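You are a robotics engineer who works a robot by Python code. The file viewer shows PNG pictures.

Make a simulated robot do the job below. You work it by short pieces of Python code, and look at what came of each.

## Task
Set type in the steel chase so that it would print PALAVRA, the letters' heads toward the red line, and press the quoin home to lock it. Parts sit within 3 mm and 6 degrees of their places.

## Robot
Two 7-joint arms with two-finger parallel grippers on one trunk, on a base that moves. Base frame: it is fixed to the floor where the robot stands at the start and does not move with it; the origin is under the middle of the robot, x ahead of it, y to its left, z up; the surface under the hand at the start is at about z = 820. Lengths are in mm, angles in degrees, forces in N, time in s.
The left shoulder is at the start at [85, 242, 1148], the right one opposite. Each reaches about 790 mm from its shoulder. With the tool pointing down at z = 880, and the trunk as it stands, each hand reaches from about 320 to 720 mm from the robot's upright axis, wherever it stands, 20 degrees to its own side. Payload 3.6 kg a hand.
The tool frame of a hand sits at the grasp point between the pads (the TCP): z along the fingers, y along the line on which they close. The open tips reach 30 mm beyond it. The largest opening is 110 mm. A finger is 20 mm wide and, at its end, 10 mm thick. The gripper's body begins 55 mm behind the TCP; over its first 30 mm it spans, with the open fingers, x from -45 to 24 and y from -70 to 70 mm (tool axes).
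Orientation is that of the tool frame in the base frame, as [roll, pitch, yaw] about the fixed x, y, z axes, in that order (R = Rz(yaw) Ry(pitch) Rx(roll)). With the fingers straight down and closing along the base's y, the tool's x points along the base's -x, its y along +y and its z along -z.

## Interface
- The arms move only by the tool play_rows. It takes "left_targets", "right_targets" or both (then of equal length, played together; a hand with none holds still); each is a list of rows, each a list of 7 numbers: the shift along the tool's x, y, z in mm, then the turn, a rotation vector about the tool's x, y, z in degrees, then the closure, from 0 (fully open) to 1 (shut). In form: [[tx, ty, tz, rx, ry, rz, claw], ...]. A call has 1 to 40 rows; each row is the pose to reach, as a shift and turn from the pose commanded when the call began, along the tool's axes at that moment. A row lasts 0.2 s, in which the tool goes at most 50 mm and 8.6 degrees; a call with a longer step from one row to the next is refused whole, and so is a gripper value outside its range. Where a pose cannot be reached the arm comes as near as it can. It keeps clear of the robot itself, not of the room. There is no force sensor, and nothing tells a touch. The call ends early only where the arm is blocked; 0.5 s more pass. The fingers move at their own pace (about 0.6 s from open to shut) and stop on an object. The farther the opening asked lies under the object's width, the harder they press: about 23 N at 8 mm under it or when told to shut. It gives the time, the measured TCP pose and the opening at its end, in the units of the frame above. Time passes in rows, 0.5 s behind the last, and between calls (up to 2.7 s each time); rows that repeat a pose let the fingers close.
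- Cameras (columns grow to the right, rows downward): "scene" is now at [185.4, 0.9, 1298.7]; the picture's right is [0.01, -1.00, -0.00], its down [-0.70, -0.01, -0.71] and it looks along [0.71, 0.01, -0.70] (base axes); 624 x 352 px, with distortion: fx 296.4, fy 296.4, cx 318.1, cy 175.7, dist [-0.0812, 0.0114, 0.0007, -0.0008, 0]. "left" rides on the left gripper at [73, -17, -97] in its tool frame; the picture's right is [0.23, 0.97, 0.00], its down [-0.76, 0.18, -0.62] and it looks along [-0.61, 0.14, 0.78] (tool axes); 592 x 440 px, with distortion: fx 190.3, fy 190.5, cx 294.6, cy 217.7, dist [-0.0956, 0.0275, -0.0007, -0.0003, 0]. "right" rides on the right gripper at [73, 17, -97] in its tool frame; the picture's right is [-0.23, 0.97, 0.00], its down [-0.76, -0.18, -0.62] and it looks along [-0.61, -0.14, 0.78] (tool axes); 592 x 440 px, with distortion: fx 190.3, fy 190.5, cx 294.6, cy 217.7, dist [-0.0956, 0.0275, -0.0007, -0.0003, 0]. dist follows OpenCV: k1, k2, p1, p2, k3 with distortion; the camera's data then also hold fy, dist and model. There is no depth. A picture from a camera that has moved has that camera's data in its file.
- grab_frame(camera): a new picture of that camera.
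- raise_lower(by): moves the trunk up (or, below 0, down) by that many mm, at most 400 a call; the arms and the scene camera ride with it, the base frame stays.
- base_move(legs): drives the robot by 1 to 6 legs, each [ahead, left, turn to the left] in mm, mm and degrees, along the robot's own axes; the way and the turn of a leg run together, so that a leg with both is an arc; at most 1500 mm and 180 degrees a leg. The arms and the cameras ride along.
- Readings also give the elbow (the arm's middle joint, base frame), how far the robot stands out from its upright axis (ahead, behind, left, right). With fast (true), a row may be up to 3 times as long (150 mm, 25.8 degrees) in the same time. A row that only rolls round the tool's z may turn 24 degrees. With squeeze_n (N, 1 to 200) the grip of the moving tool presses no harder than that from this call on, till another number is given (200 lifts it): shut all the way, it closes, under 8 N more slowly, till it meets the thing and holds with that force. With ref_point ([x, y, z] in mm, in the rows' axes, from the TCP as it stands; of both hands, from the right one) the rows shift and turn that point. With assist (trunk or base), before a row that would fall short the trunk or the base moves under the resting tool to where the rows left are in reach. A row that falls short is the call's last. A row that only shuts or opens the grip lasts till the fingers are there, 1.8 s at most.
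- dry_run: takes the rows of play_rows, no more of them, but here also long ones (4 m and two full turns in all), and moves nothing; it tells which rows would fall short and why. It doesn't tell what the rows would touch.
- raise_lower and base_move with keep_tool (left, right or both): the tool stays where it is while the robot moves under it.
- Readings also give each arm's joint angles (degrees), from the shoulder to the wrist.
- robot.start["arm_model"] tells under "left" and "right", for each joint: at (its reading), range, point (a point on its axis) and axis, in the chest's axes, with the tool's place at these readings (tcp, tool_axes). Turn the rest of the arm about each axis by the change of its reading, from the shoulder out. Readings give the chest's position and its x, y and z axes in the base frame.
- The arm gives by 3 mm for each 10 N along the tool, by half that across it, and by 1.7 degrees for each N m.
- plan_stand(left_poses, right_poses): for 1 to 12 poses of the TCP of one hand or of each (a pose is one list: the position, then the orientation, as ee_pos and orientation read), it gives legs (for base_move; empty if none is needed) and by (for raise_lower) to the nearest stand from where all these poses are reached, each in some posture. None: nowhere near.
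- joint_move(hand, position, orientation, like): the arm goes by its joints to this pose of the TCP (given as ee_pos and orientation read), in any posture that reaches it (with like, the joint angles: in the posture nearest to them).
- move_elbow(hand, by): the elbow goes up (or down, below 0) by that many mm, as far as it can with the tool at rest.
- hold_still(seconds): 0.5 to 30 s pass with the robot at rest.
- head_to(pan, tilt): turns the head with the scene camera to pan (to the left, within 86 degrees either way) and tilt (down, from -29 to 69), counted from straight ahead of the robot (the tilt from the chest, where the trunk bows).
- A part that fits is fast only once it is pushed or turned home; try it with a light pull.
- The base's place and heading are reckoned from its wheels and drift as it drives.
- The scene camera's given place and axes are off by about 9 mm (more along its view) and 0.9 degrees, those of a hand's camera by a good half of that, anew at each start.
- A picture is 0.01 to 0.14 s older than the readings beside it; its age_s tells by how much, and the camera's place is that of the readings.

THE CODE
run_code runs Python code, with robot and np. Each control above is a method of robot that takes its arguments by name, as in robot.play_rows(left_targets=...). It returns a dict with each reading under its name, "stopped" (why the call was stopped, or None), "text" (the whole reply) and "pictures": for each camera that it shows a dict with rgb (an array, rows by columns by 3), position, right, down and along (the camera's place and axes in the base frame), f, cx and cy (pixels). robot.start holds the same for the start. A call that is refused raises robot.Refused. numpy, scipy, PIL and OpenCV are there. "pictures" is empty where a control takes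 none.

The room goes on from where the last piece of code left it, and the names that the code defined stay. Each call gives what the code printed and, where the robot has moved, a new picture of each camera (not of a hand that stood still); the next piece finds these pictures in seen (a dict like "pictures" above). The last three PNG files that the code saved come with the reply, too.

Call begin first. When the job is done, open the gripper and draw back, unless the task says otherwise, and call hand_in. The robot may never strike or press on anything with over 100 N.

Request:
begin()

```text
The code runs in /workdir/runs/start0.
time: 0.0
left_ee_pos: [412.3, 8.5, 1152.8]
left_orientation: [180.0, -0.1, 179.9]
left_width: 110.0
left_joint angles: [138.7, 13.5, -98.9, 95.8, 160.7, -106.3, 112.3]
left_elbow: [330.1, 289.4, 1338.3]
right_ee_pos: [420.8, -383.4, 1131.2]
right_orientation: [180.0, 0.0, -180.0]
right_width: 109.9
right_joint angles: [132.8, 71.2, -96.0, 107.0, 163.9, -142.9, 94.6]
right_elbow: [195.4, -525.4, 1216.9]
trunk travel left (down, up): [-265.0, 498.0]
robot x, y, heading: [-0.6, -2.2, 0.3]
stands out: [473.0, 270.0, 345.0, 594.0]
chest position: [66.3, 1.2, 1151.0]
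chest axes: [[0.9834, 0.0, -0.1814], [0.0, 1.0, 0.0002], [0.1814, -0.0002, 0.9834]]
head pan, tilt: [0.7, 44.6]
at 0 s; pictures: scene, right, left
```

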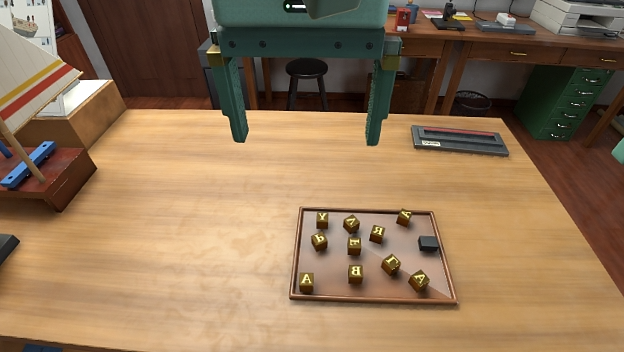

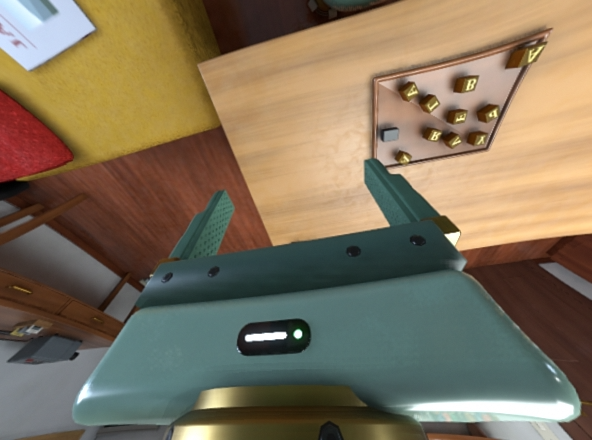

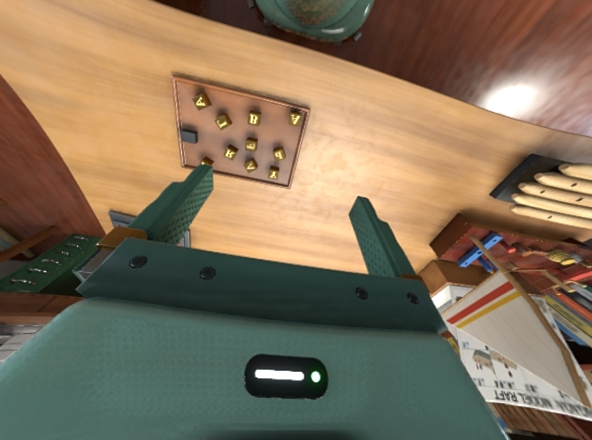

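```python
import cv2, json
from PIL import Image
print(robot.start.keys())
for k,v in robot.start.items():
    if k not in('pictures',): print(k, v)
P=robot.start['pictures']
for k,p in P.items():
    print(k,{a:b for a,b in p.items() if a!='rgb'})
im=P['scene']['rgb']
def crop(im,box,s,name):
    x0,y0,x1,y1=box
    c=cv2.resize(np.ascontiguousarray(im[y0:y1,x0:x1]),None,fx=s,fy=s,interpolation=cv2.INTER_CUBIC)
    Image.fromarray(c).save(name)
crop(im,(280,195,470,315),6,'a.png')
crop(im,(400,110,520,170),8,'b.png')
```

```text
dict_keys(['stopped', 'text', 'time', 'left_ee_pos', 'left_orientation', 'left_width', 'left_joint angles', 'left_elbow', 'right_ee_pos', 'right_orientation', 'right_width', 'right_joint angles', 'right_elbow', 'trunk travel left (down, up)', 'robot x, y, heading', 'stands out', 'chest position', 'chest axes', 'head pan, tilt', 'pictures', 'arm_model'])
stopped None
text time: 0.0
left_ee_pos: [412.3, 8.5, 1152.8]
left_orientation: [180.0, -0.1, 179.9]
left_width: 110.0
left_joint angles: [138.7, 13.5, -98.9, 95.8, 160.7, -106.3, 112.3]
left_elbow: [330.1, 289.4, 1338.3]
right_ee_pos: [420.8, -383.4, 1131.2]
right_orientation: [180.0, 0.0, -180.0]
right_width: 109.9
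right_joint angles: [132.8, 71.2, -96.0, 107.0, 163.9, -142.9, 94.6]
right_elbow: [195.4, -525.4, 1216.9]
trunk travel left (down, up): [-265.0, 498.0]
robot x, y, heading: [-0.6, -2.2, 0.3]
stands out: [473.0, 270.0, 345.0, 594.0]
chest position: [66.3, 1.2, 1151.0]
chest axes: [[0.9834, 0.0, -0.1814], [0.0, 1.0, 0.0002], [0.1814, -0.0002, 0.9834]]
head pan, tilt: [0.7, 44.6]
time 0.0
left_ee_pos [412.3, 8.5, 1152.8]
left_orientation [180.0, -0.1, 179.9]
left_width 110.0
left_joint angles [138.7, 13.5, -98.9, 95.8, 160.7, -106.3, 112.3]
left_elbow [330.1, 289.4, 1338.3]
right_ee_pos [420.8, -383.4, 1131.2]
right_orientation [180.0, 0.0, -180.0]
right_width 109.9
right_joint angles [132.8, 71.2, -96.0, 107.0, 163.9, -142.9, 94.6]
right_elbow [195.4, -525.4, 1216.9]
trunk travel left (down, up) [-265.0, 498.0]
robot x, y, heading [-0.6, -2.2, 0.3]
stands out [473.0, 270.0, 345.0, 594.0]
chest position [66.3, 1.2, 1151.0]
chest axes [[0.9834, 0.0, -0.1814], [0.0, 1.0, 0.0002], [0.1814, -0.0002, 0.9834]]
head pan, tilt [0.7, 44.6]
arm_model {'left': {'at': [138.68, 13.5, -98.94, 95.77, 160.7, -106.33, 112.28], 'range': [[-66.0, 170.0], [-23.0, 147.0], [-147.0, 147.0], [2.0, 144.0], [-164.0, 164.0], [-164.0, 164.0], [-172.0, 172.0]], 'point': [[19.4, 173.9, 0.2], [19.4, 241.9, 0.1], [79.4, 263.8, 68.5], [227.4, 286.8, 230.2], [265.5, 200.5, 251.3], [305.2, 8.7, 250.8], [315.2, 8.8, 196.7]], 'axis': [[0.0, -1.0, 0.0002], [-0.7514, 0.0001, 0.6598], [-0.6416, -0.2336, -0.7306], [0.7184, 0.1509, -0.6791], [-0.203, 0.9792, 0.0028], [-0.8791, 0.3276, 0.3464], [-0.1816, -0.0003, 0.9834]], 'slides': [False, False, False, False, False, False, False], 'tcp': [339.7, 8.8, 63.9], 'tool_axes': [[-0.9834, -0.0008, -0.1816], [-0.0008, 1.0, 0.0001], [0.1816, 0.0003, -0.9834]]}, 'right': {'at':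 [132.77, 71.2, -95.98, 107.03, 163.86, -142.86, 94.56], 'range': [[-66.0, 170.0], [-23.0, 147.0], [-147.0, 147.0], [2.0, 144.0], [-164.0, 164.0], [-164.0, 164.0], [-172.0, 172.0]], 'point': [[19.3, -173.5, 0.2], [19.3, -241.5, 0.2], [41.5, -330.1, 20.7], [115.3, -527.5, 85.0], [189.1, -497.3, 139.7], [318.2, -383.0, 232.6], [328.1, -383.1, 178.5]], 'axis': [[0.0, -1.0, 0.0002], [0.6795, -0.0001, -0.7337], [0.2364, -0.9466, 0.2191], [-0.6035, 0.0337, 0.7967], [0.6589, 0.5838, 0.4744], [0.9396, 0.0687, -0.3352], [0.1815, -0.0012, -0.9834]], 'slides': [False, False, False, False, False, False, False], 'tcp': [352.7, -383.2, 45.7], 'tool_axes': [[-0.9834, -0.0006, -0.1815], [-0.0003, 1.0, -0.0013], [0.1815, -0.0012, -0.9834]]}}
scene {'position': array([1.8540e+02, 9.0000e-01, 1.2987e+03]), 'right': array([ 1.220e-02, -9.999e-01, -2.000e-04]), 'down': array([-0.7023, -0.0084, -0.7118]), 'along': array([ 0.7118,  0.0088, -0.7024]), 'f': 296.4, 'cx': 318.1, 'cy': 175.7, 'fy': 296.4, 'dist': array([-0.0812,  0.0114,  0.0007, -0.0008,  0.    ]), 'model': 'radial', 'age_s': 0.021}
right {'position': array([ 349.4, -366.1, 1228.5]), 'right': array([ 2.271e-01,  9.739e-01, -5.000e-04]), 'down': array([ 0.7613, -0.1771,  0.6237]), 'along': array([ 0.6073, -0.1419, -0.7817]), 'f': 190.3, 'cx': 294.6, 'cy': 217.7, 'fy': 190.5, 'dist': array([-0.0956,  0.0275, -0.0007, -0.0003,  0.    ]), 'model': 'radial', 'age_s': 0.028}
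left {'position': array([ 339.2,   -9. , 1249.2]), 'right': array([-0.2284,  0.9736,  0.0013]), 'down': array([0.7615, 0.1778, 0.6232]), 'along': array([ 0.6066,  0.1434, -0.782 ]), 'f': 190.3, 'cx': 294.6, 'cy': 217.7, 'fy': 190.5, 'dist': array([-0.0956,  0.0275, -0.0007, -0.0003,  0.    ]), 'model': 'radial', 'age_s': 0.018}
at 0 s; pictures: a.png, b.png
```

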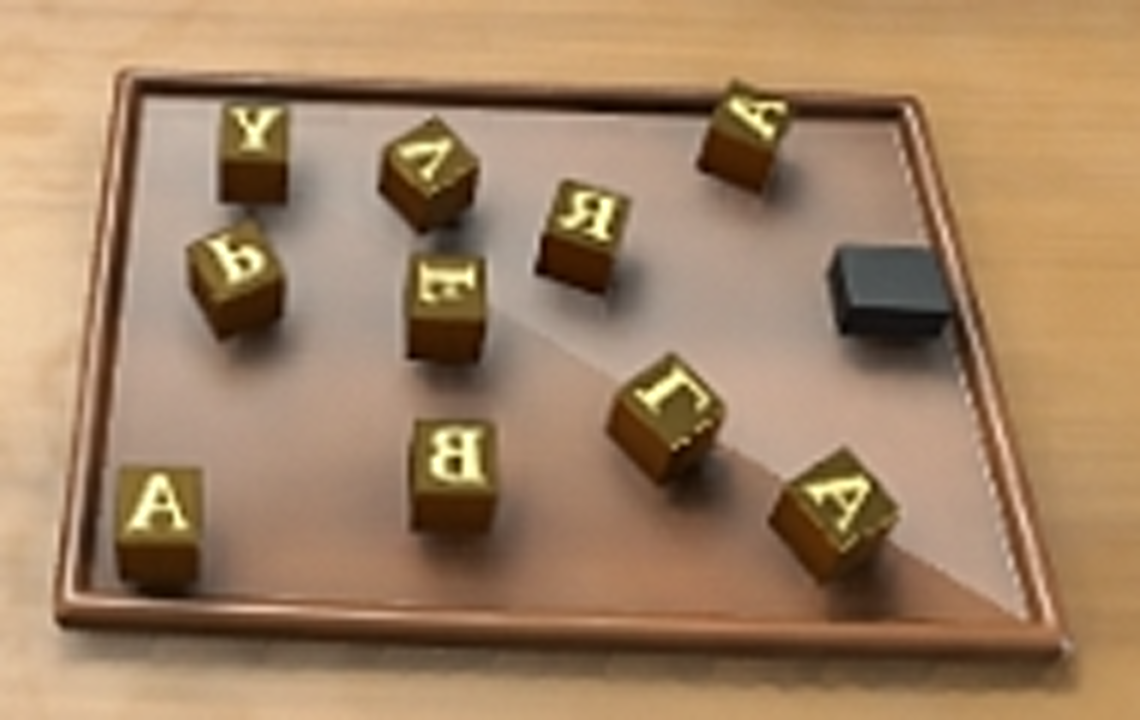

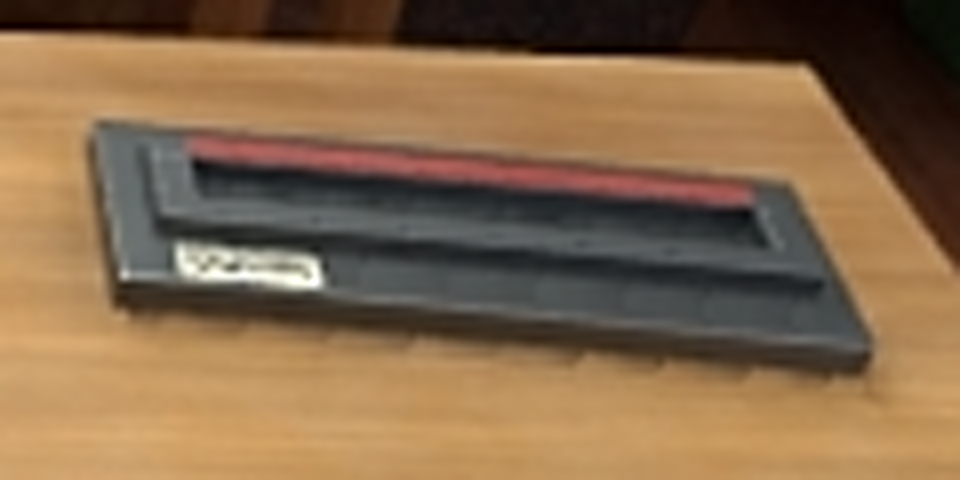

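```python
from scipy.spatial.transform import Rotation as Rot
def K_of(p): return np.array([[p['f'],0,p['cx']],[0,p.get('fy',p['f']),p['cy']],[0,0,1.]])
def Rc(p):
    M=np.array([p['right'],p['down'],p['along']]).T
    U,S,Vt=np.linalg.svd(M); return U@Vt
def ray(p,uv):
    uv=np.array(uv,float).reshape(-1,1,2)
    n=cv2.undistortPointsIter(uv,K_of(p),np.array(p['dist'],float),None,None,(cv2.TERM_CRITERIA_COUNT|cv2.TERM_CRITERIA_EPS,100,1e-9)).reshape(-1,2)
    d=np.c_[n,np.ones(len(n))]@Rc(p).T
    return d/np.linalg.norm(d,axis=1,keepdims=True)
def hit(p,uv,z):
    d=ray(p,uv); o=np.array(p['position'])
    return o+d*((z-o[2])/d[:,2])[:,None]
def proj(p,X):
    X=np.array(X,float).reshape(-1,3)
    c=(X-np.array(p['position']))@Rc(p)
    x=c[:,0]/c[:,2]; y=c[:,1]/c[:,2]
    k1,k2,p1,p2,k3=p['dist']; r2=x*x+y*y
    f=1+k1*r2+k2*r2*r2+k3*r2**3
    xd=x*f+2*p1*x*y+p2*(r2+2*x*x); yd=y*f+p1*(r2+2*y*y)+2*p2*x*y
    return np.c_[p['f']*xd+p['cx'],p.get('fy',p['f'])*yd+p['cy']]
def ortho(p,x0,x1,y0,y1,z,s=4,name=None,grid=0):
    # picture: up=+x, left=+y
    xs=np.arange(x1,x0,-1/s); ys=np.arange(y1,y0,-1/s)
    X,Y=np.meshgrid(xs,ys,indexing='ij')
    uv=proj(p,np.c_[X.ravel(),Y.ravel(),np.full(X.size,z)]).reshape(X.shape+(2,)).astype(np.float32)
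    o=cv2.remap(np.ascontiguousarray(p['rgb']),uv[...,0],uv[...,1],cv2.INTER_CUBIC)
    if grid:
        for x in np.arange(np.ceil(x0/grid)*grid,x1,grid):
            r=int(round((x1-x)*s)); cv2.line(o,(0,r),(8,r),(0,255,255),1); cv2.putText(o,str(int(x)),(10,r+4),0,0.4,(0,255,255),1)
            for y in np.arange(np.ceil(y0/grid)*grid,y1,grid):
                c=int(round((y1-y)*s)); cv2.circle(o,(c,r),1,(0,255,255),-1)
        for y in np.arange(np.ceil(y0/grid)*grid,y1,grid):
            c=int(round((y1-y)*s)); cv2.line(o,(c,0),(c,8),(0,255,255),1); cv2.putText(o,str(int(y)),(c-15,20),0,0.4,(0,255,255),1)
    if name: Image.fromarray(o).save(name)
    return o
np.set_printoptions(precision=2,suppress=True,linewidth=160)
s=P['scene']
print(hit(s,[(301,207),(432,211),(457,302),(290,299)],825))
print(hit(s,[(412,125),(499,133),(509,153),(414,146)],828))
print(hit(s,[(0,336),(300,352),(128,110),(501,118),(624,292)],820))
o=ortho(s,300,1000,-600,300,825,1.4,'a.png',50)
```

```text
[[ 573.35   40.9   825.  ]
 [ 565.05 -228.59  825.  ]
 [ 375.86 -222.82  825.  ]
 [ 381.18   48.74  825.  ]]
[[ 865.79 -251.23  828.  ]
 [ 836.24 -489.91  828.  ]
 [ 750.99 -479.24  828.  ]
 [ 773.02 -235.99  828.  ]]
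[[ 300.84  509.75  820.  ]
 [ 303.78   28.74  820.  ]
 [ 955.26  602.28  820.  ]
 [ 923.75 -538.72  820.  ]
 [ 384.83 -538.48  820.  ]]
at 0 s; pictures: a.png
```

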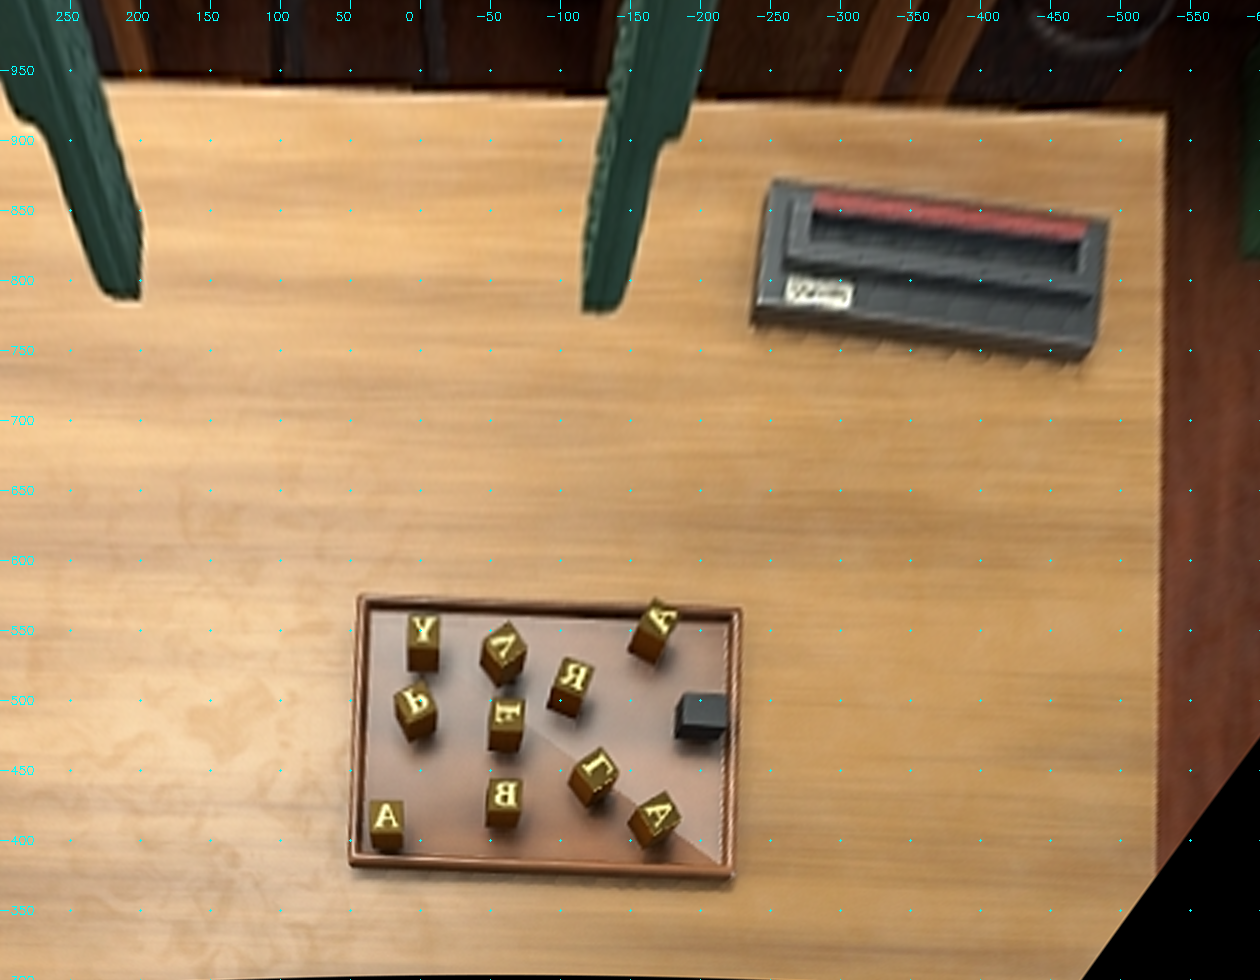

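```python
poses=[[410,25,860,180,0,180],[540,-50,860,180,0,180],[410,-170,860,180,0,180],[825,-285,860,180,0,173],[805,-465,860,180,0,173]]
print(robot.plan_stand(right_poses=poses)['text'])
print(robot.plan_stand(right_poses=poses[3:])['text'])
r=robot.head_to(pan=0,tilt=69); print(r['text'])
Image.fromarray(robot.grab_frame(camera='scene')['pictures']['scene']['rgb']).resize((1248,704)).save('a.png')
r=robot.head_to(pan=-60,tilt=55)
Image.fromarray(robot.grab_frame(camera='scene')['pictures']['scene']['rgb']).resize((1248,704)).save('b.png')
r=robot.head_to(pan=-25,tilt=40)
```

```text
legs: [[0.0, -375.0, 0.0], [0.0, 0.0, 60.0]]
by: -100.0
legs: [[0.0, -225.0, 0.0], [0.0, 0.0, 30.0]]
by: -200.0
time: 1.3
left_ee_pos: [412.0, 8.3, 1152.4]
left_orientation: [179.9, -0.1, 179.9]
left_width: 110.0
left_joint angles: [138.7, 13.5, -98.9, 95.8, 160.7, -106.3, 112.3]
left_elbow: [331.0, 288.7, 1336.4]
right_ee_pos: [420.7, -383.8, 1131.3]
right_orientation: [180.0, 0.0, -180.0]
right_width: 109.9
right_joint angles: [132.8, 71.2, -96.0, 107.0, 163.9, -142.9, 94.6]
right_elbow: [191.4, -528.7, 1213.6]
trunk travel left (down, up): [-265.0, 498.0]
robot x, y, heading: [-0.6, -2.2, 0.3]
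stands out: [473.0, 270.0, 345.0, 595.0]
chest position: [66.3, 1.2, 1151.0]
chest axes: [[0.9834, 0.0, -0.1814], [0.0, 1.0, 0.0002], [0.1814, -0.0002, 0.9834]]
head pan, tilt: [-0.1, 68.8]
at 4 s; pictures: scene, a.png, b.png
```

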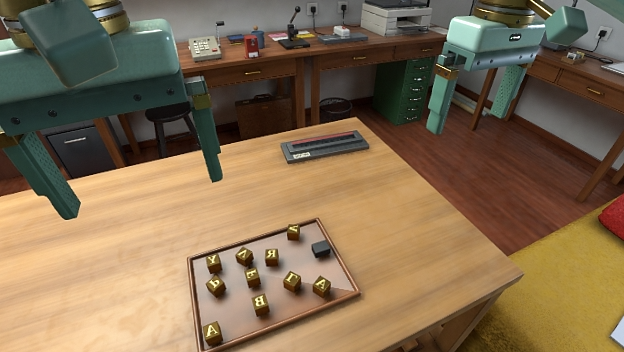

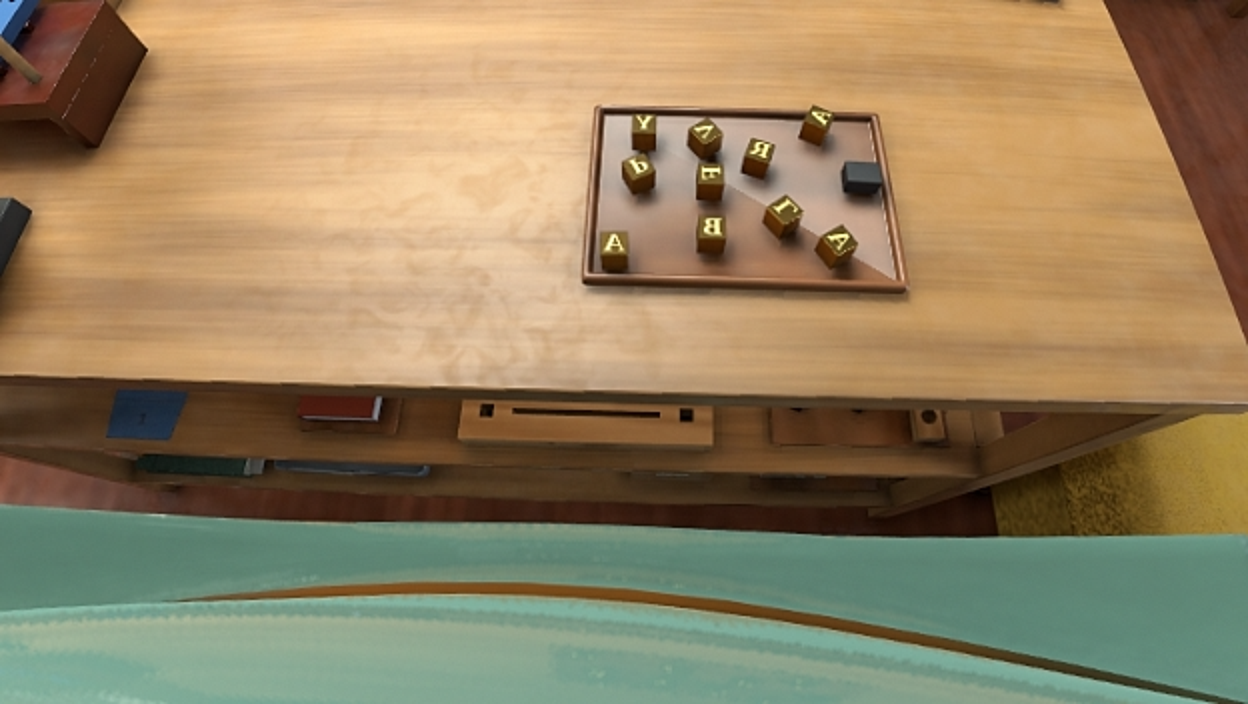

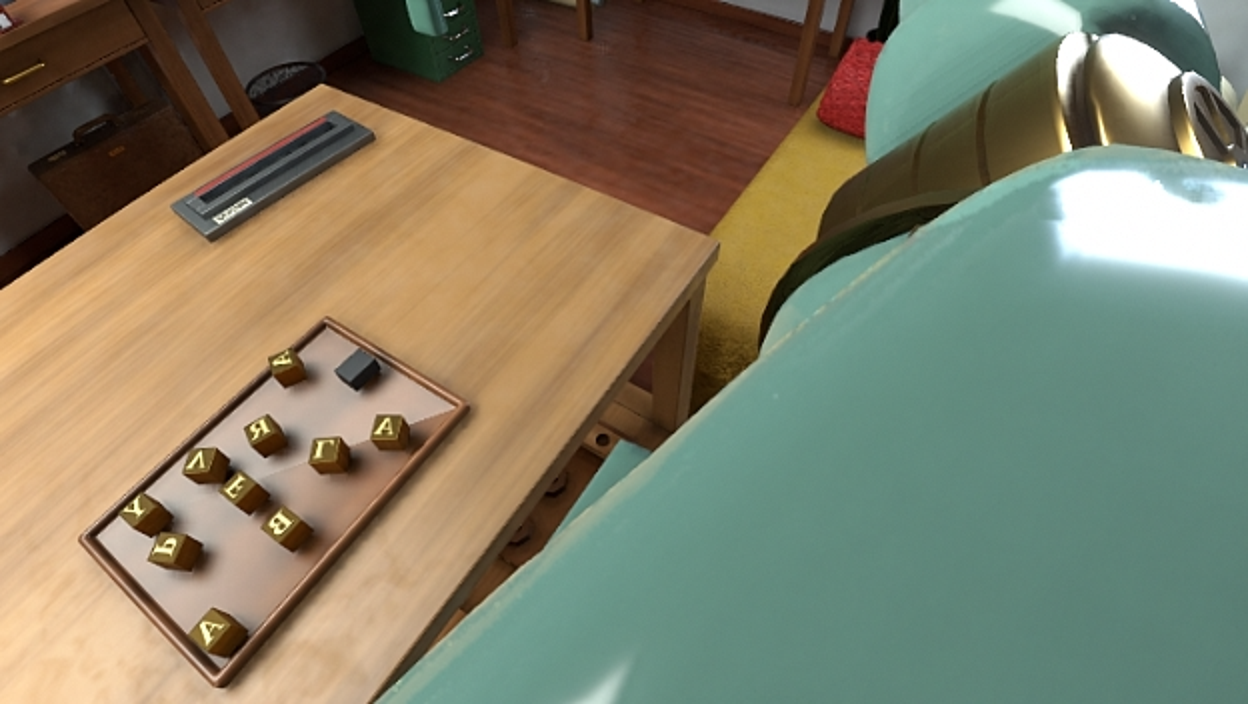

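```python
o1=ortho(P['right'],-400,1200,-1600,400,0,0.4,None,200)
o2=ortho(seen['scene'],-400,1200,-1600,400,0,0.4,None,200)
Image.fromarray(np.hstack([o1,o2])).save('a.png')
o3=ortho(P['left'],-400,600,-800,800,0,0.6,None,100)
Image.fromarray(o3).save('b.png')
Image.fromarray(np.rot90(P['right']['rgb'],2)).resize((1184,880),Image.BICUBIC).save('c.png')
```

```text
at 4 s; pictures: a.png, b.png, c.png
```

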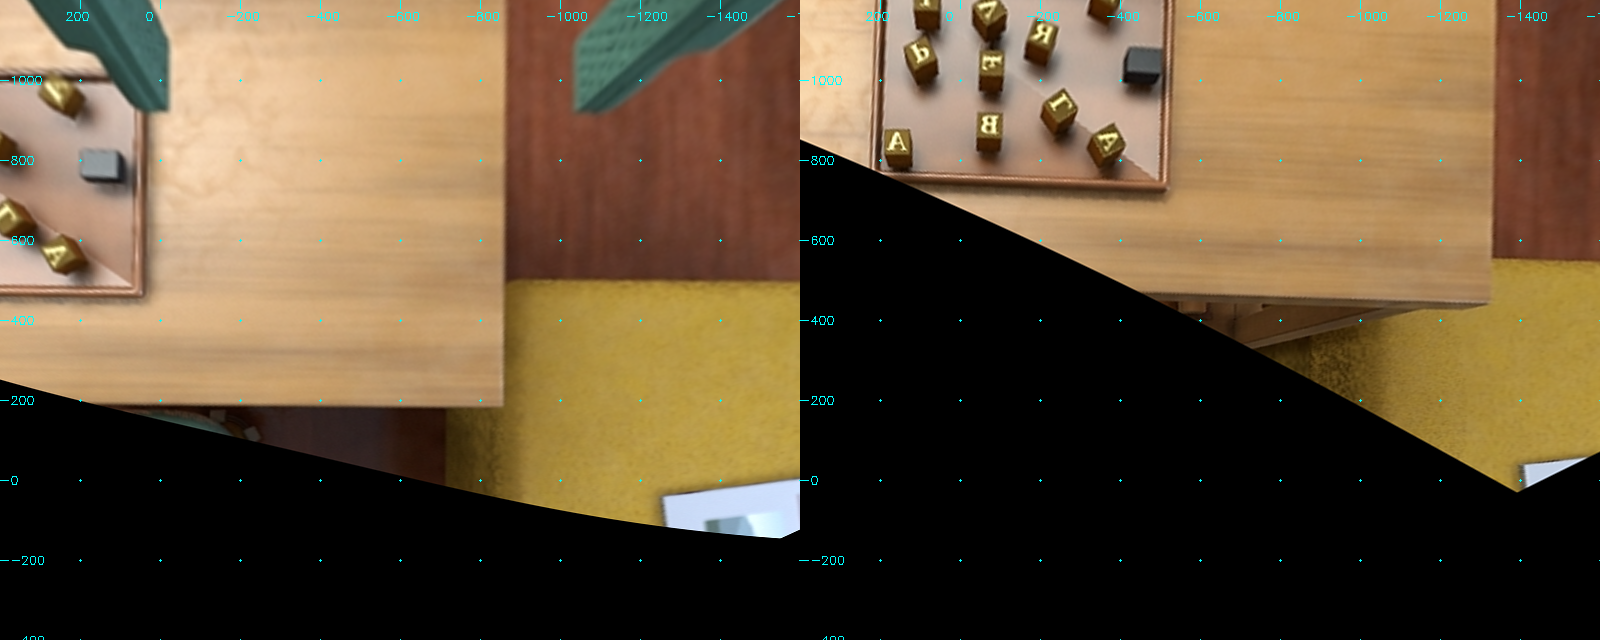

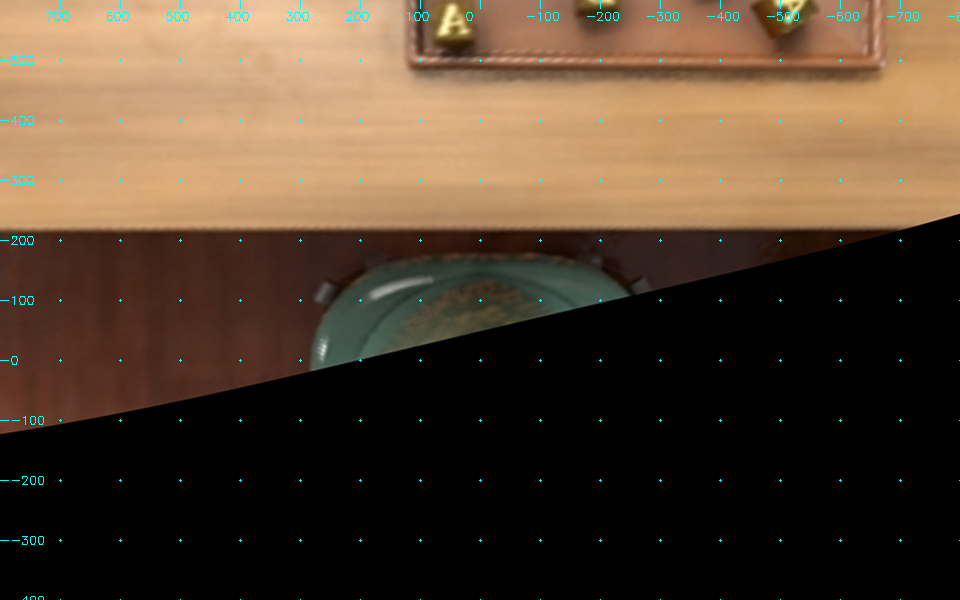

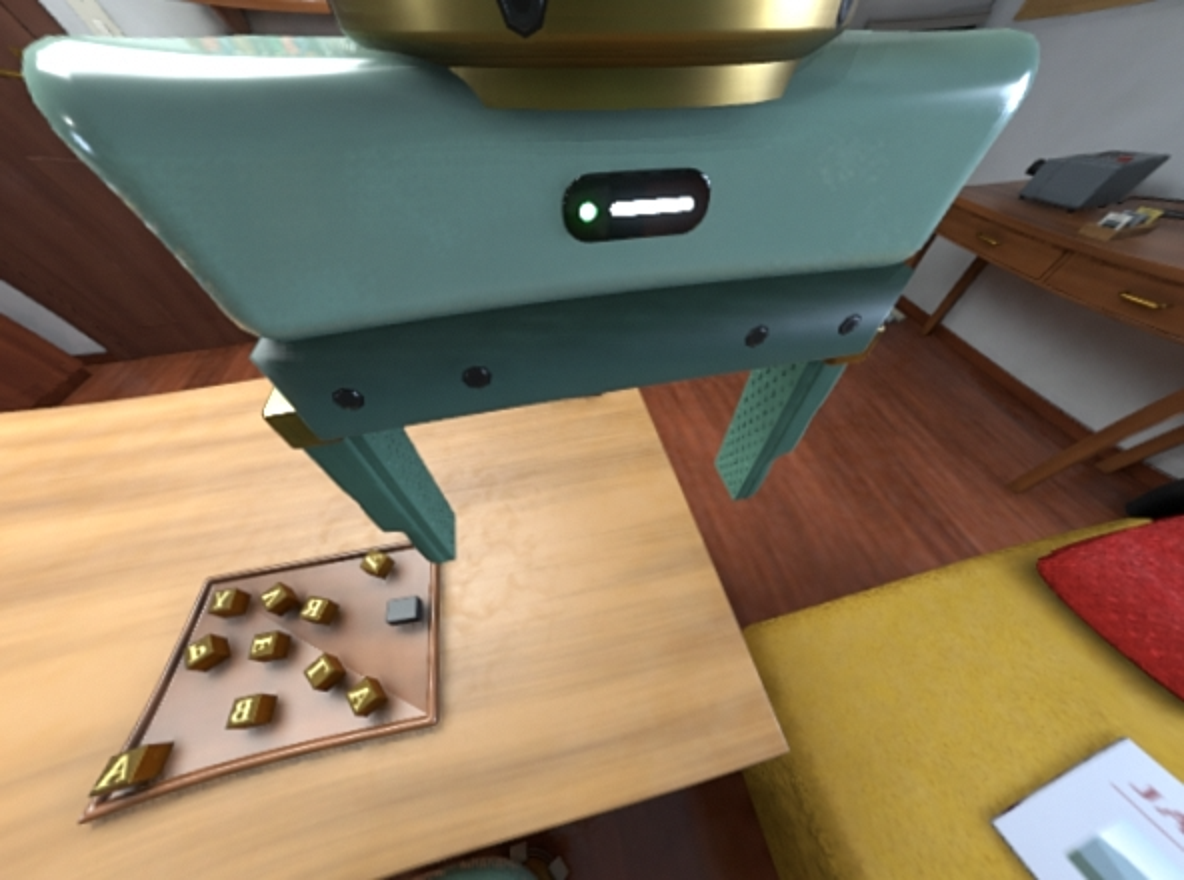

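```python
last={'r':robot.start}
def upd(r):
    if 'right_ee_pos' in r: last['r']=r
    if r.get('stopped'): print('STOPPED:',r['stopped'])
    return r
def pose(h='right',r=None):
    r=r or last['r']
    return np.array(r[h+'_ee_pos'],float),Rot.from_euler('xyz',r[h+'_orientation'],degrees=True)
def down(yaw,pitch=0,roll=0):
    return Rot.from_euler('xyz',[180+roll,pitch,yaw],degrees=True)
claw={'left':0.0,'right':0.0}
def mkrows(h,wps,step=30,astep=7,c=None,start=None,hold=0):
    p0,R0=start or pose(h)
    rows=[];pp,Rp=p0,R0
    c=claw[h] if c is None else c
    for p,R in wps:
        p=np.array(p,float); R=Rp if R is None else R
        rv=(Rp.inv()*R).as_rotvec()
        n=max(1,int(np.ceil(max(np.linalg.norm(p-pp)/step,np.degrees(np.linalg.norm(rv))/astep))))
        for i in range(1,n+1):
            q=pp+(p-pp)*i/n; Q=Rp*Rot.from_rotvec(rv*i/n)
            rows.append([*map(float,R0.inv().apply(q-p0)),*map(float,np.degrees((R0.inv()*Q).as_rotvec())),float(c)])
        pp,Rp=p,R
    rows+= [rows[-1]]*hold
    return rows
def go(h,wps,step=30,astep=7,c=None,hold=0,**kw):
    rows=mkrows(h,wps,step,astep,c,hold=hold)
    assert len(rows)<=40,len(rows)
    if c is not None: claw[h]=c
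    r=upd(robot.play_rows(**{h+'_targets':rows},**kw))
    return r
def st(h='right',r=None):
    r=r or last['r']
    print(h,r[h+'_ee_pos'],r[h+'_orientation'],'w',r[h+'_width'],'q',r[h+'_joint angles'],'elb',r[h+'_elbow'],'chest',r['chest position'],'t',r['time'])
def dry(h,wps,step=30,astep=7):
    rows=mkrows(h,wps,step,astep)
    return robot.dry_run(**{h+'_targets':rows})
upd(r)
print(dry('left',[([340,280,1200],down(180))])['text'])
r=go('left',[([340,280,1200],down(180))])
print(r['text'])
```

```text
left hand would fall short: row 4, 5, 6, 7, 8, 9, 10 (row 4: joint 5 at its end (1 is at the shoulder); short by 17.0 mm and 0.0 degrees; another posture of the arm reaches the last pose; with assist the robot looks for a place from which the rows are in reach)
time: 5.7
left_ee_pos: [385.0, 108.8, 1166.0]
left_orientation: [-179.9, 0.5, -180.0]
left_width: 110.0
left_joint angles: [141.3, 32.4, -97.0, 111.3, 163.7, -112.3, 114.2]
left_elbow: [299.0, 384.5, 1327.1]
left hand out of reach, approached as far as the arm can: row 4 (row 4: joint 5 at its end (1 is at the shoulder); short by 10.0 mm and 0.0 degrees)
right_ee_pos: [420.5, -383.8, 1131.4]
right_orientation: [180.0, 0.0, -180.0]
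right_width: 109.9
right_joint angles: [132.8, 71.2, -96.0, 107.0, 163.9, -142.9, 94.5]
right_elbow: [191.4, -528.7, 1213.6]
left joints allow a turn about the tool's z of: [290.0, -60.0]
trunk travel left (down, up): [-265.0, 498.0]
robot x, y, heading: [-0.6, -2.2, 0.3]
stands out: [472.0, 270.0, 447.0, 594.0]
chest position: [66.1, 1.2, 1151.0]
chest axes: [[0.9835, 0.0, -0.1811], [0.0001, 1.0, 0.0001], [0.1811, -0.0001, 0.9835]]
head pan, tilt: [-25.1, 40.1]
at 6 s; pictures: scene, left
```

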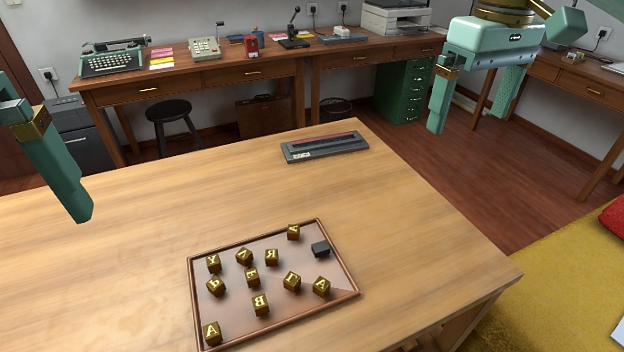

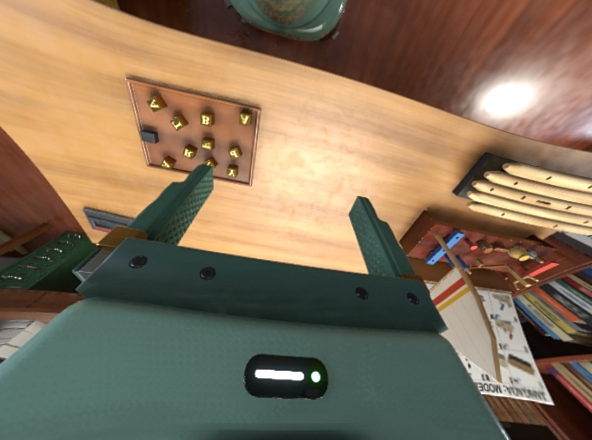

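```python
from scipy.optimize import least_squares
AM=robot.start['arm_model']
def fk_chest(h,q,pts=False):
    m=AM[h]; R=np.eye(3); t=np.zeros(3); out=[]
    for i in range(7):
        a=np.array(m['axis'][i]); a=a/np.linalg.norm(a); p=np.array(m['point'][i])
        out.append(R@p+t)
        Ri=cv2.Rodrigues(a*np.radians(q[i]-m['at'][i]))[0]
        t=R@(p-Ri@p)+t; R=R@Ri
    T=np.array(m['tool_axes']).T
    if pts: return R@np.array(m['tcp'])+t,R@T,np.array(out)
    return R@np.array(m['tcp'])+t,R@T
def chest(r=None):
    r=r or last['r']
    return np.array(r['chest position']),np.array(r['chest axes']).T
def fk(h,q,ch=None):
    c,C=ch or chest(); p,R=fk_chest(h,q); return c+C@p,C@R
for h in('left','right'):
    p,R=fk(h,last['r'][h+'_joint angles']); print(p,Rot.from_matrix(R).as_euler('xyz',degrees=True),last['r'][h+'_ee_pos'])
def ik(h,p,R,q0,ch=None,margin=3,w=0.02):
    rg=np.array(AM[h]['range']); lo=rg[:,0]+margin; hi=rg[:,1]-margin
    q0=np.clip(np.array(q0,float),lo+.01,hi-.01); Rm=R.as_matrix(); ch=ch or chest()
    def f(q):
        a,B=fk(h,q,ch)
        return np.r_[a-p,300*cv2.Rodrigues(Rm.T@B)[0].ravel(),w*(q-q0)]
    s=least_squares(f,q0,bounds=(lo,hi),max_nfev=60)
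    return s.x,np.linalg.norm(s.fun[:6])
def sols(h,p,R,ch=None,n=12,seed=0):
    rng=np.random.default_rng(seed); rg=np.array(AM[h]['range']); out=[]
    c,C=ch or chest()
    for i in range(n):
        q,e=ik(h,np.array(p,float),R,rng.uniform(rg[:,0],rg[:,1]),ch,w=0.002)
        if e<2: out.append((q,c+C@fk_chest(h,q,True)[2][3]))
    return out
for q,e in sols('left',[330,300,1150],down(180)): print(q,e)
print()
for q,e in sols('right',[480,-100,860],down(180)): print(q,e)
```

```text
[ 384.97  110.34 1166.25] [-179.9     0.52 -179.95] [385.0, 108.8, 1166.0]
[ 421.21 -382.13 1132.15] [-179.94    0.01 -179.91] [420.5, -383.8, 1131.4]
[  -1.37  116.68   43.07  127.98  -90.24  116.38 -166.29] [ 138.35  512.98 1298.03]
[ 155.96   69.37 -109.82  127.95 -102.64  131.1  -168.11] [ 170.07  525.49 1253.88]

[ 53.1   15.42 -45.21 100.15 152.68 160.97 162.68] [ 307.87 -303.32  936.51]
[  88.17   28.58  -92.13  100.17 -133.43  101.35 -139.  ] [ 366.26 -363.97 1085.64]
[  91.68   28.35  -96.62  100.17 -129.04   96.99 -136.44] [ 369.6  -362.94 1100.63]
[ 114.17   20.16 -126.43  100.17  -99.45   67.08 -125.16] [ 381.57 -325.75 1202.49]
[  53.13   15.44  -45.25  100.14  115.55 -160.83  125.53] [ 307.96 -303.45  936.65]
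at 6 s; pictures: none, as the robot has not moved
```

```python
r=upd(robot.base_move(legs=[[0,-230,0]])); print(r['text'])
for q in ([141,60,-97,111,155,-112,114],[141,75,-97,111,155,-112,114],[130,75,-97,120,155,-130,114]):
    p,R=fk('left',q); print(p,Rot.from_matrix(R).as_euler('xyz',degrees=True),R[:,2])
r=upd(robot.raise_lower(by=-60)); print(r['text'])
```

```text
time: 8.0
left_ee_pos: [385.8, -119.4, 1167.0]
left_orientation: [-180.0, 0.5, 179.9]
left_width: 110.0
left_joint angles: [141.3, 32.2, -97.0, 111.1, 163.8, -112.4, 114.2]
left_elbow: [298.6, 157.7, 1327.2]
right_ee_pos: [420.0, -611.6, 1131.8]
right_orientation: [180.0, -0.1, 179.9]
right_width: 109.9
right_joint angles: [132.8, 71.2, -96.0, 107.0, 163.9, -142.9, 94.5]
right_elbow: [194.3, -755.2, 1213.4]
trunk travel left (down, up): [-265.0, 498.0]
robot x, y, heading: [-1.6, -229.6, -0.3]
stands out: [473.0, 270.0, 445.0, 595.0]
chest position: [65.6, -225.3, 1152.3]
chest axes: [[0.9834, -0.0016, -0.1813], [0.0017, 1.0, 0.0004], [0.1813, -0.0007, 0.9834]]
head pan, tilt: [-25.1, 40.1]
[ 435.91   24.91 1187.99] [-163.8     4.87 -156.44] [ 0.19 -0.22 -0.96]
[ 426.73  100.14 1180.03] [-155.32    0.06 -144.65] [ 0.24 -0.34 -0.91]
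[ 393.08  123.62 1091.54] [-178.68    0.28 -160.  ] [ 0.01 -0.02 -1.  ]
time: 9.3
left_ee_pos: [402.8, -118.8, 1092.7]
left_orientation: [-179.6, -1.8, 179.9]
left_width: 110.0
left_joint angles: [146.0, 32.4, -100.3, 112.4, 163.8, -108.5, 111.2]
left_elbow: [318.8, 155.5, 1268.3]
right_ee_pos: [420.0, -610.8, 1072.9]
right_orientation: [-179.9, 0.0, 179.9]
right_width: 109.9
right_joint angles: [151.5, 73.3, -111.0, 111.6, 164.1, -138.2, 91.9]
right_elbow: [191.8, -754.7, 1166.8]
trunk travel left (down, up): [-205.0, 558.0]
robot x, y, heading: [-1.6, -229.2, -0.3]
stands out: [472.0, 270.0, 449.0, 602.0]
chest position: [89.0, -226.3, 1093.1]
chest axes: [[0.9694, -0.0016, -0.2457], [0.0016, 1.0, 0.0], [0.2457, -0.0004, 0.9694]]
head pan, tilt: [-25.1, 40.1]
the left hand was carried 18.0 mm aside
at 9 s; pictures: scene, right, left
```

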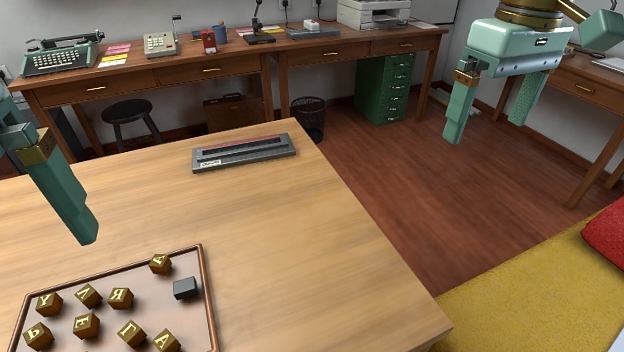

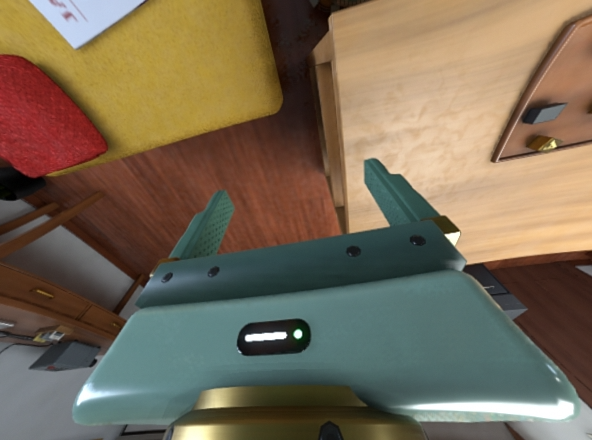

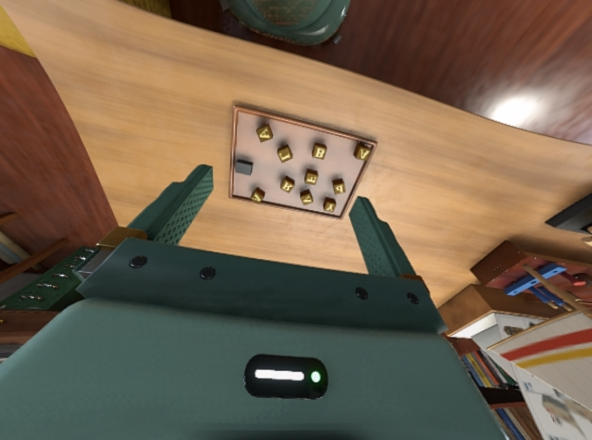

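```python
import time
def chest_at(bx,by,hd,d):
    Rz=Rot.from_euler('z',hd,degrees=True).as_matrix()
    C=Rz@Rot.from_euler('y',10.45+0.0627*d,degrees=True).as_matrix()
    return np.array([bx,by,0])+Rz@np.array([67+0.39*d,0,1151-d]),C
# distance of wrist from shoulder
def wristdist(p,ch):
    c,C=ch; sh=c+C@np.array([19.3,-241.5,0.2]); w=np.array(p)+[0,0,190]
    return np.linalg.norm(w-sh)
qs=[90,30,-90,2,0,0,0]
pp,RR,pts=fk_chest('right',qs,True); print(np.linalg.norm(pts[5]-pts[1]), pts)
for hd in(0,15,30,45):
  for d in(60,120,180):
    ch=chest_at(0,-230,hd,d)
    print(hd,d,[int(wristdist(p,ch)) for p in([830,-285,870],[810,-465,870],[830,-285,950],[405,25,865],[540,-50,865],[410,-170,865],[490,-200,865])])
```

```text
601.0054788487986 [[  19.3  -173.5     0.2 ]
 [  19.29 -241.5     0.2 ]
 [ 100.38 -288.27    0.21]
 [ 304.09 -372.25    0.38]
 [ 371.82 -441.26    0.5 ]
 [ 544.77 -533.18    0.67]
 [ 593.32 -559.03    0.61]]
0 60 [745, 701, 746, 578, 603, 427, 468]
0 120 [723, 678, 731, 567, 587, 411, 450]
0 180 [706, 661, 721, 563, 577, 405, 440]
15 60 [679, 643, 680, 518, 536, 360, 399]
15 120 [656, 621, 665, 503, 516, 341, 378]
15 180 [640, 606, 656, 496, 504, 333, 367]
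30 60 [623, 600, 625, 452, 467, 291, 332]
30 120 [602, 583, 612, 433, 445, 269, 309]
30 180 [587, 572, 606, 424, 431, 262, 299]
45 60 [583, 580, 585, 383, 401, 225, 273]
45 120 [567, 569, 577, 362, 378, 202, 251]
45 180 [557, 565, 577, 351, 365, 199, 245]
at 9 s; pictures: none, as the robot has not moved
```

```python
views=[dict(seen)]
st('left')
p,R=fk('left',[135,80,-97,115,155,-112,114]); e=Rot.from_matrix(R).as_euler('xyz',degrees=True); print(p,e)
try:
    r=upd(robot.joint_move(hand='left',position=list(map(float,p)),orientation=list(map(float,e)),like=[135,80,-97,115,155,-112,114])); st('left')
except robot.Refused as ex: print(ex)
print(dry('right',[([420,-611,1073],down(-70))])['text'])
for q,e in sols('right',[350,-600,1080],down(-80)): print(q,e)
```

```text
left [402.8, -118.8, 1092.7] [-179.6, -1.8, 179.9] w 110.0 q [146.0, 32.4, -100.3, 112.4, 163.8, -108.5, 111.2] elb [318.8, 155.5, 1268.3] chest [89.0, -226.3, 1093.1] t 9.3
[ 430.01  109.04 1050.64] [-160.3    -8.54 -143.72]
left [429.6, 109.4, 1049.8] [-160.2, -8.4, -143.7] w 110.0 q [133.6, 80.1, -95.0, 114.9, 155.1, -112.5, 114.3] elb [180.7, 317.9, 1126.9] chest [88.6, -226.3, 1091.5] t 11.4
every row is in reach
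[  18.41  106.43   25.27  124.44 -105.98  129.96   74.23] [ 125.42 -763.58 1188.81]
[ 25.31 112.82  14.62 124.43 -97.42 120.12  76.3 ] [ 109.59 -752.54 1217.77]
[ 28.76 141.49  -6.24 124.43 -66.44  87.95  71.21] [  73.96 -664.5  1328.64]
at 11 s; pictures: scene, left
```

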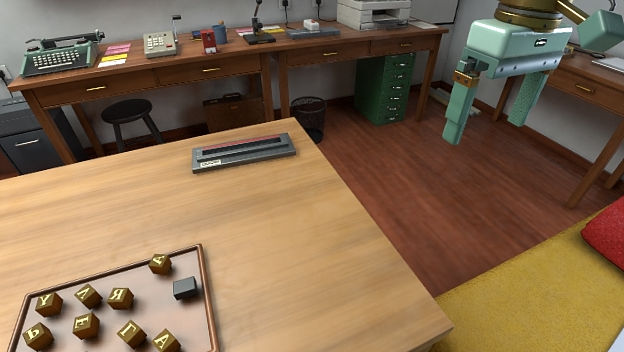

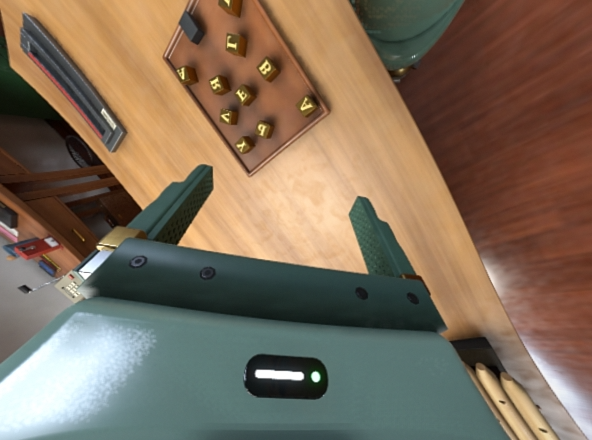

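```python
Rv=down(-70)
print(dry('right',[([380,-680,1073],Rv)])['text'])
R2=Rot.from_euler('z',-70,degrees=True)*Rot.from_euler('y',25,degrees=True)*Rot.from_euler('x',180,degrees=True)
print(R2.as_matrix()[:,2])
print(dry('right',[([380,-680,1073],Rv),([380,-660,1073],R2)])['text'])
```

```text
right hand would fall short: row 8, 9, 10, 11, 12, 13, 14, 15, 16 (row 8: joint 1, 5 at its end (1 is at the shoulder); short by 3.0 mm and 3.0 degrees; another posture of the arm reaches the last pose; with assist the robot looks for a place from which the rows are in reach)
[-0.14  0.4  -0.91]
right hand would fall short: row 8, 9, 10, 11, 12, 13, 14, 15, 16, 17, 18, 19, 20 (row 8: joint 1, 5 at its end (1 is at the shoulder); short by 3.0 mm and 3.0 degrees; another posture of the arm reaches the last pose; with assist the robot looks for a place from which the rows are in reach)
at 11 s; pictures: scene
```

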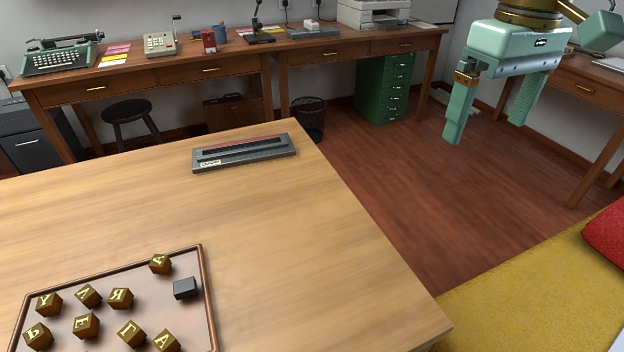

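```python
def jm(h,p,R,like=None):
    kw={} if like is None else {'like':[float(x) for x in like]}
    r=upd(robot.joint_move(hand=h,position=[float(x) for x in p],orientation=[float(x) for x in R.as_euler('xyz',degrees=True)],**kw)); st(h); return r
R2=Rot.from_euler('z',-70,degrees=True)*Rot.from_euler('y',25,degrees=True)*Rot.from_euler('x',180,degrees=True)
S=sols('right',[370,-660,1073],R2,n=20)
for q,e in S: print(q,e)
```

```text
[ 166.87   86.46 -125.81  101.39 -117.64  153.03   33.28] [ 141.39 -777.83 1117.19]
[ 158.93   -2.83  117.37  101.36 -108.91 -112.73 -145.35] [ 298.81 -478.47 1334.46]
[ 164.59    0.49  123.36  101.36 -116.79 -107.49 -142.  ] [ 275.19 -494.99 1349.9 ]
[  17.82   97.83   18.77  101.36 -106.71  142.93   37.81] [ 130.72 -775.68 1140.39]
[ 25.78 106.67   2.91 101.36 -92.06 129.68  40.42] [ 116.76 -766.3  1181.85]
[127.29  -9.01  84.24 101.34 -15.42 159.22 -97.47] [ 393.62 -448.   1211.94]
[126.83  -8.96  83.75 101.34 -16.47 160.61 -99.07] [ 394.53 -448.24 1209.86]
[ 20.14 132.11 -15.46 101.36 -59.39 105.24  31.67] [ 113.58 -704.49 1292.21]
[ 24.86 103.73   6.43 101.36 -96.49 133.62  40.06] [ 120.65 -770.15 1168.22]
[158.18  -3.22 116.57 101.35  -2.54 113.51 -40.38] [ 301.8  -476.53 1332.19]
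[153.26  -5.41 111.39 101.35  -1.36 118.63 -47.79] [ 320.46 -465.69 1316.29]
[ 164.82   86.54 -123.63  101.39 -118.02  153.38   33.08] [ 141.74 -777.86 1116.52]
[129.83  -9.2   86.89 101.34 -10.98 152.78 -90.  ] [ 388.33 -447.03 1223.29]
at 11 s; pictures: none, as the robot has not moved
```

```python
r=jm('right',[370,-660,1073],R2,like=[160,85,-120,101,-117,153,33])
p=robot.grab_frame(camera='right')['pictures']['right']; views.append({'right':p})
Image.fromarray(np.rot90(p['rgb'],2)).resize((1184,880),Image.BICUBIC).save('c.png')
ortho(p,-400,700,-1000,300,200,0.8,'a.png',100);
```

```text
right [371.6, -660.2, 1073.4] [179.8, 24.9, -70.0] w 109.9 q [130.4, 87.2, -88.8, 101.7, -121.3, 155.6, 32.2] elb [146.5, -779.5, 1114.1] chest [87.7, -226.9, 1096.7] t 17.6
at 18 s; pictures: scene, right, c.png, a.png
```

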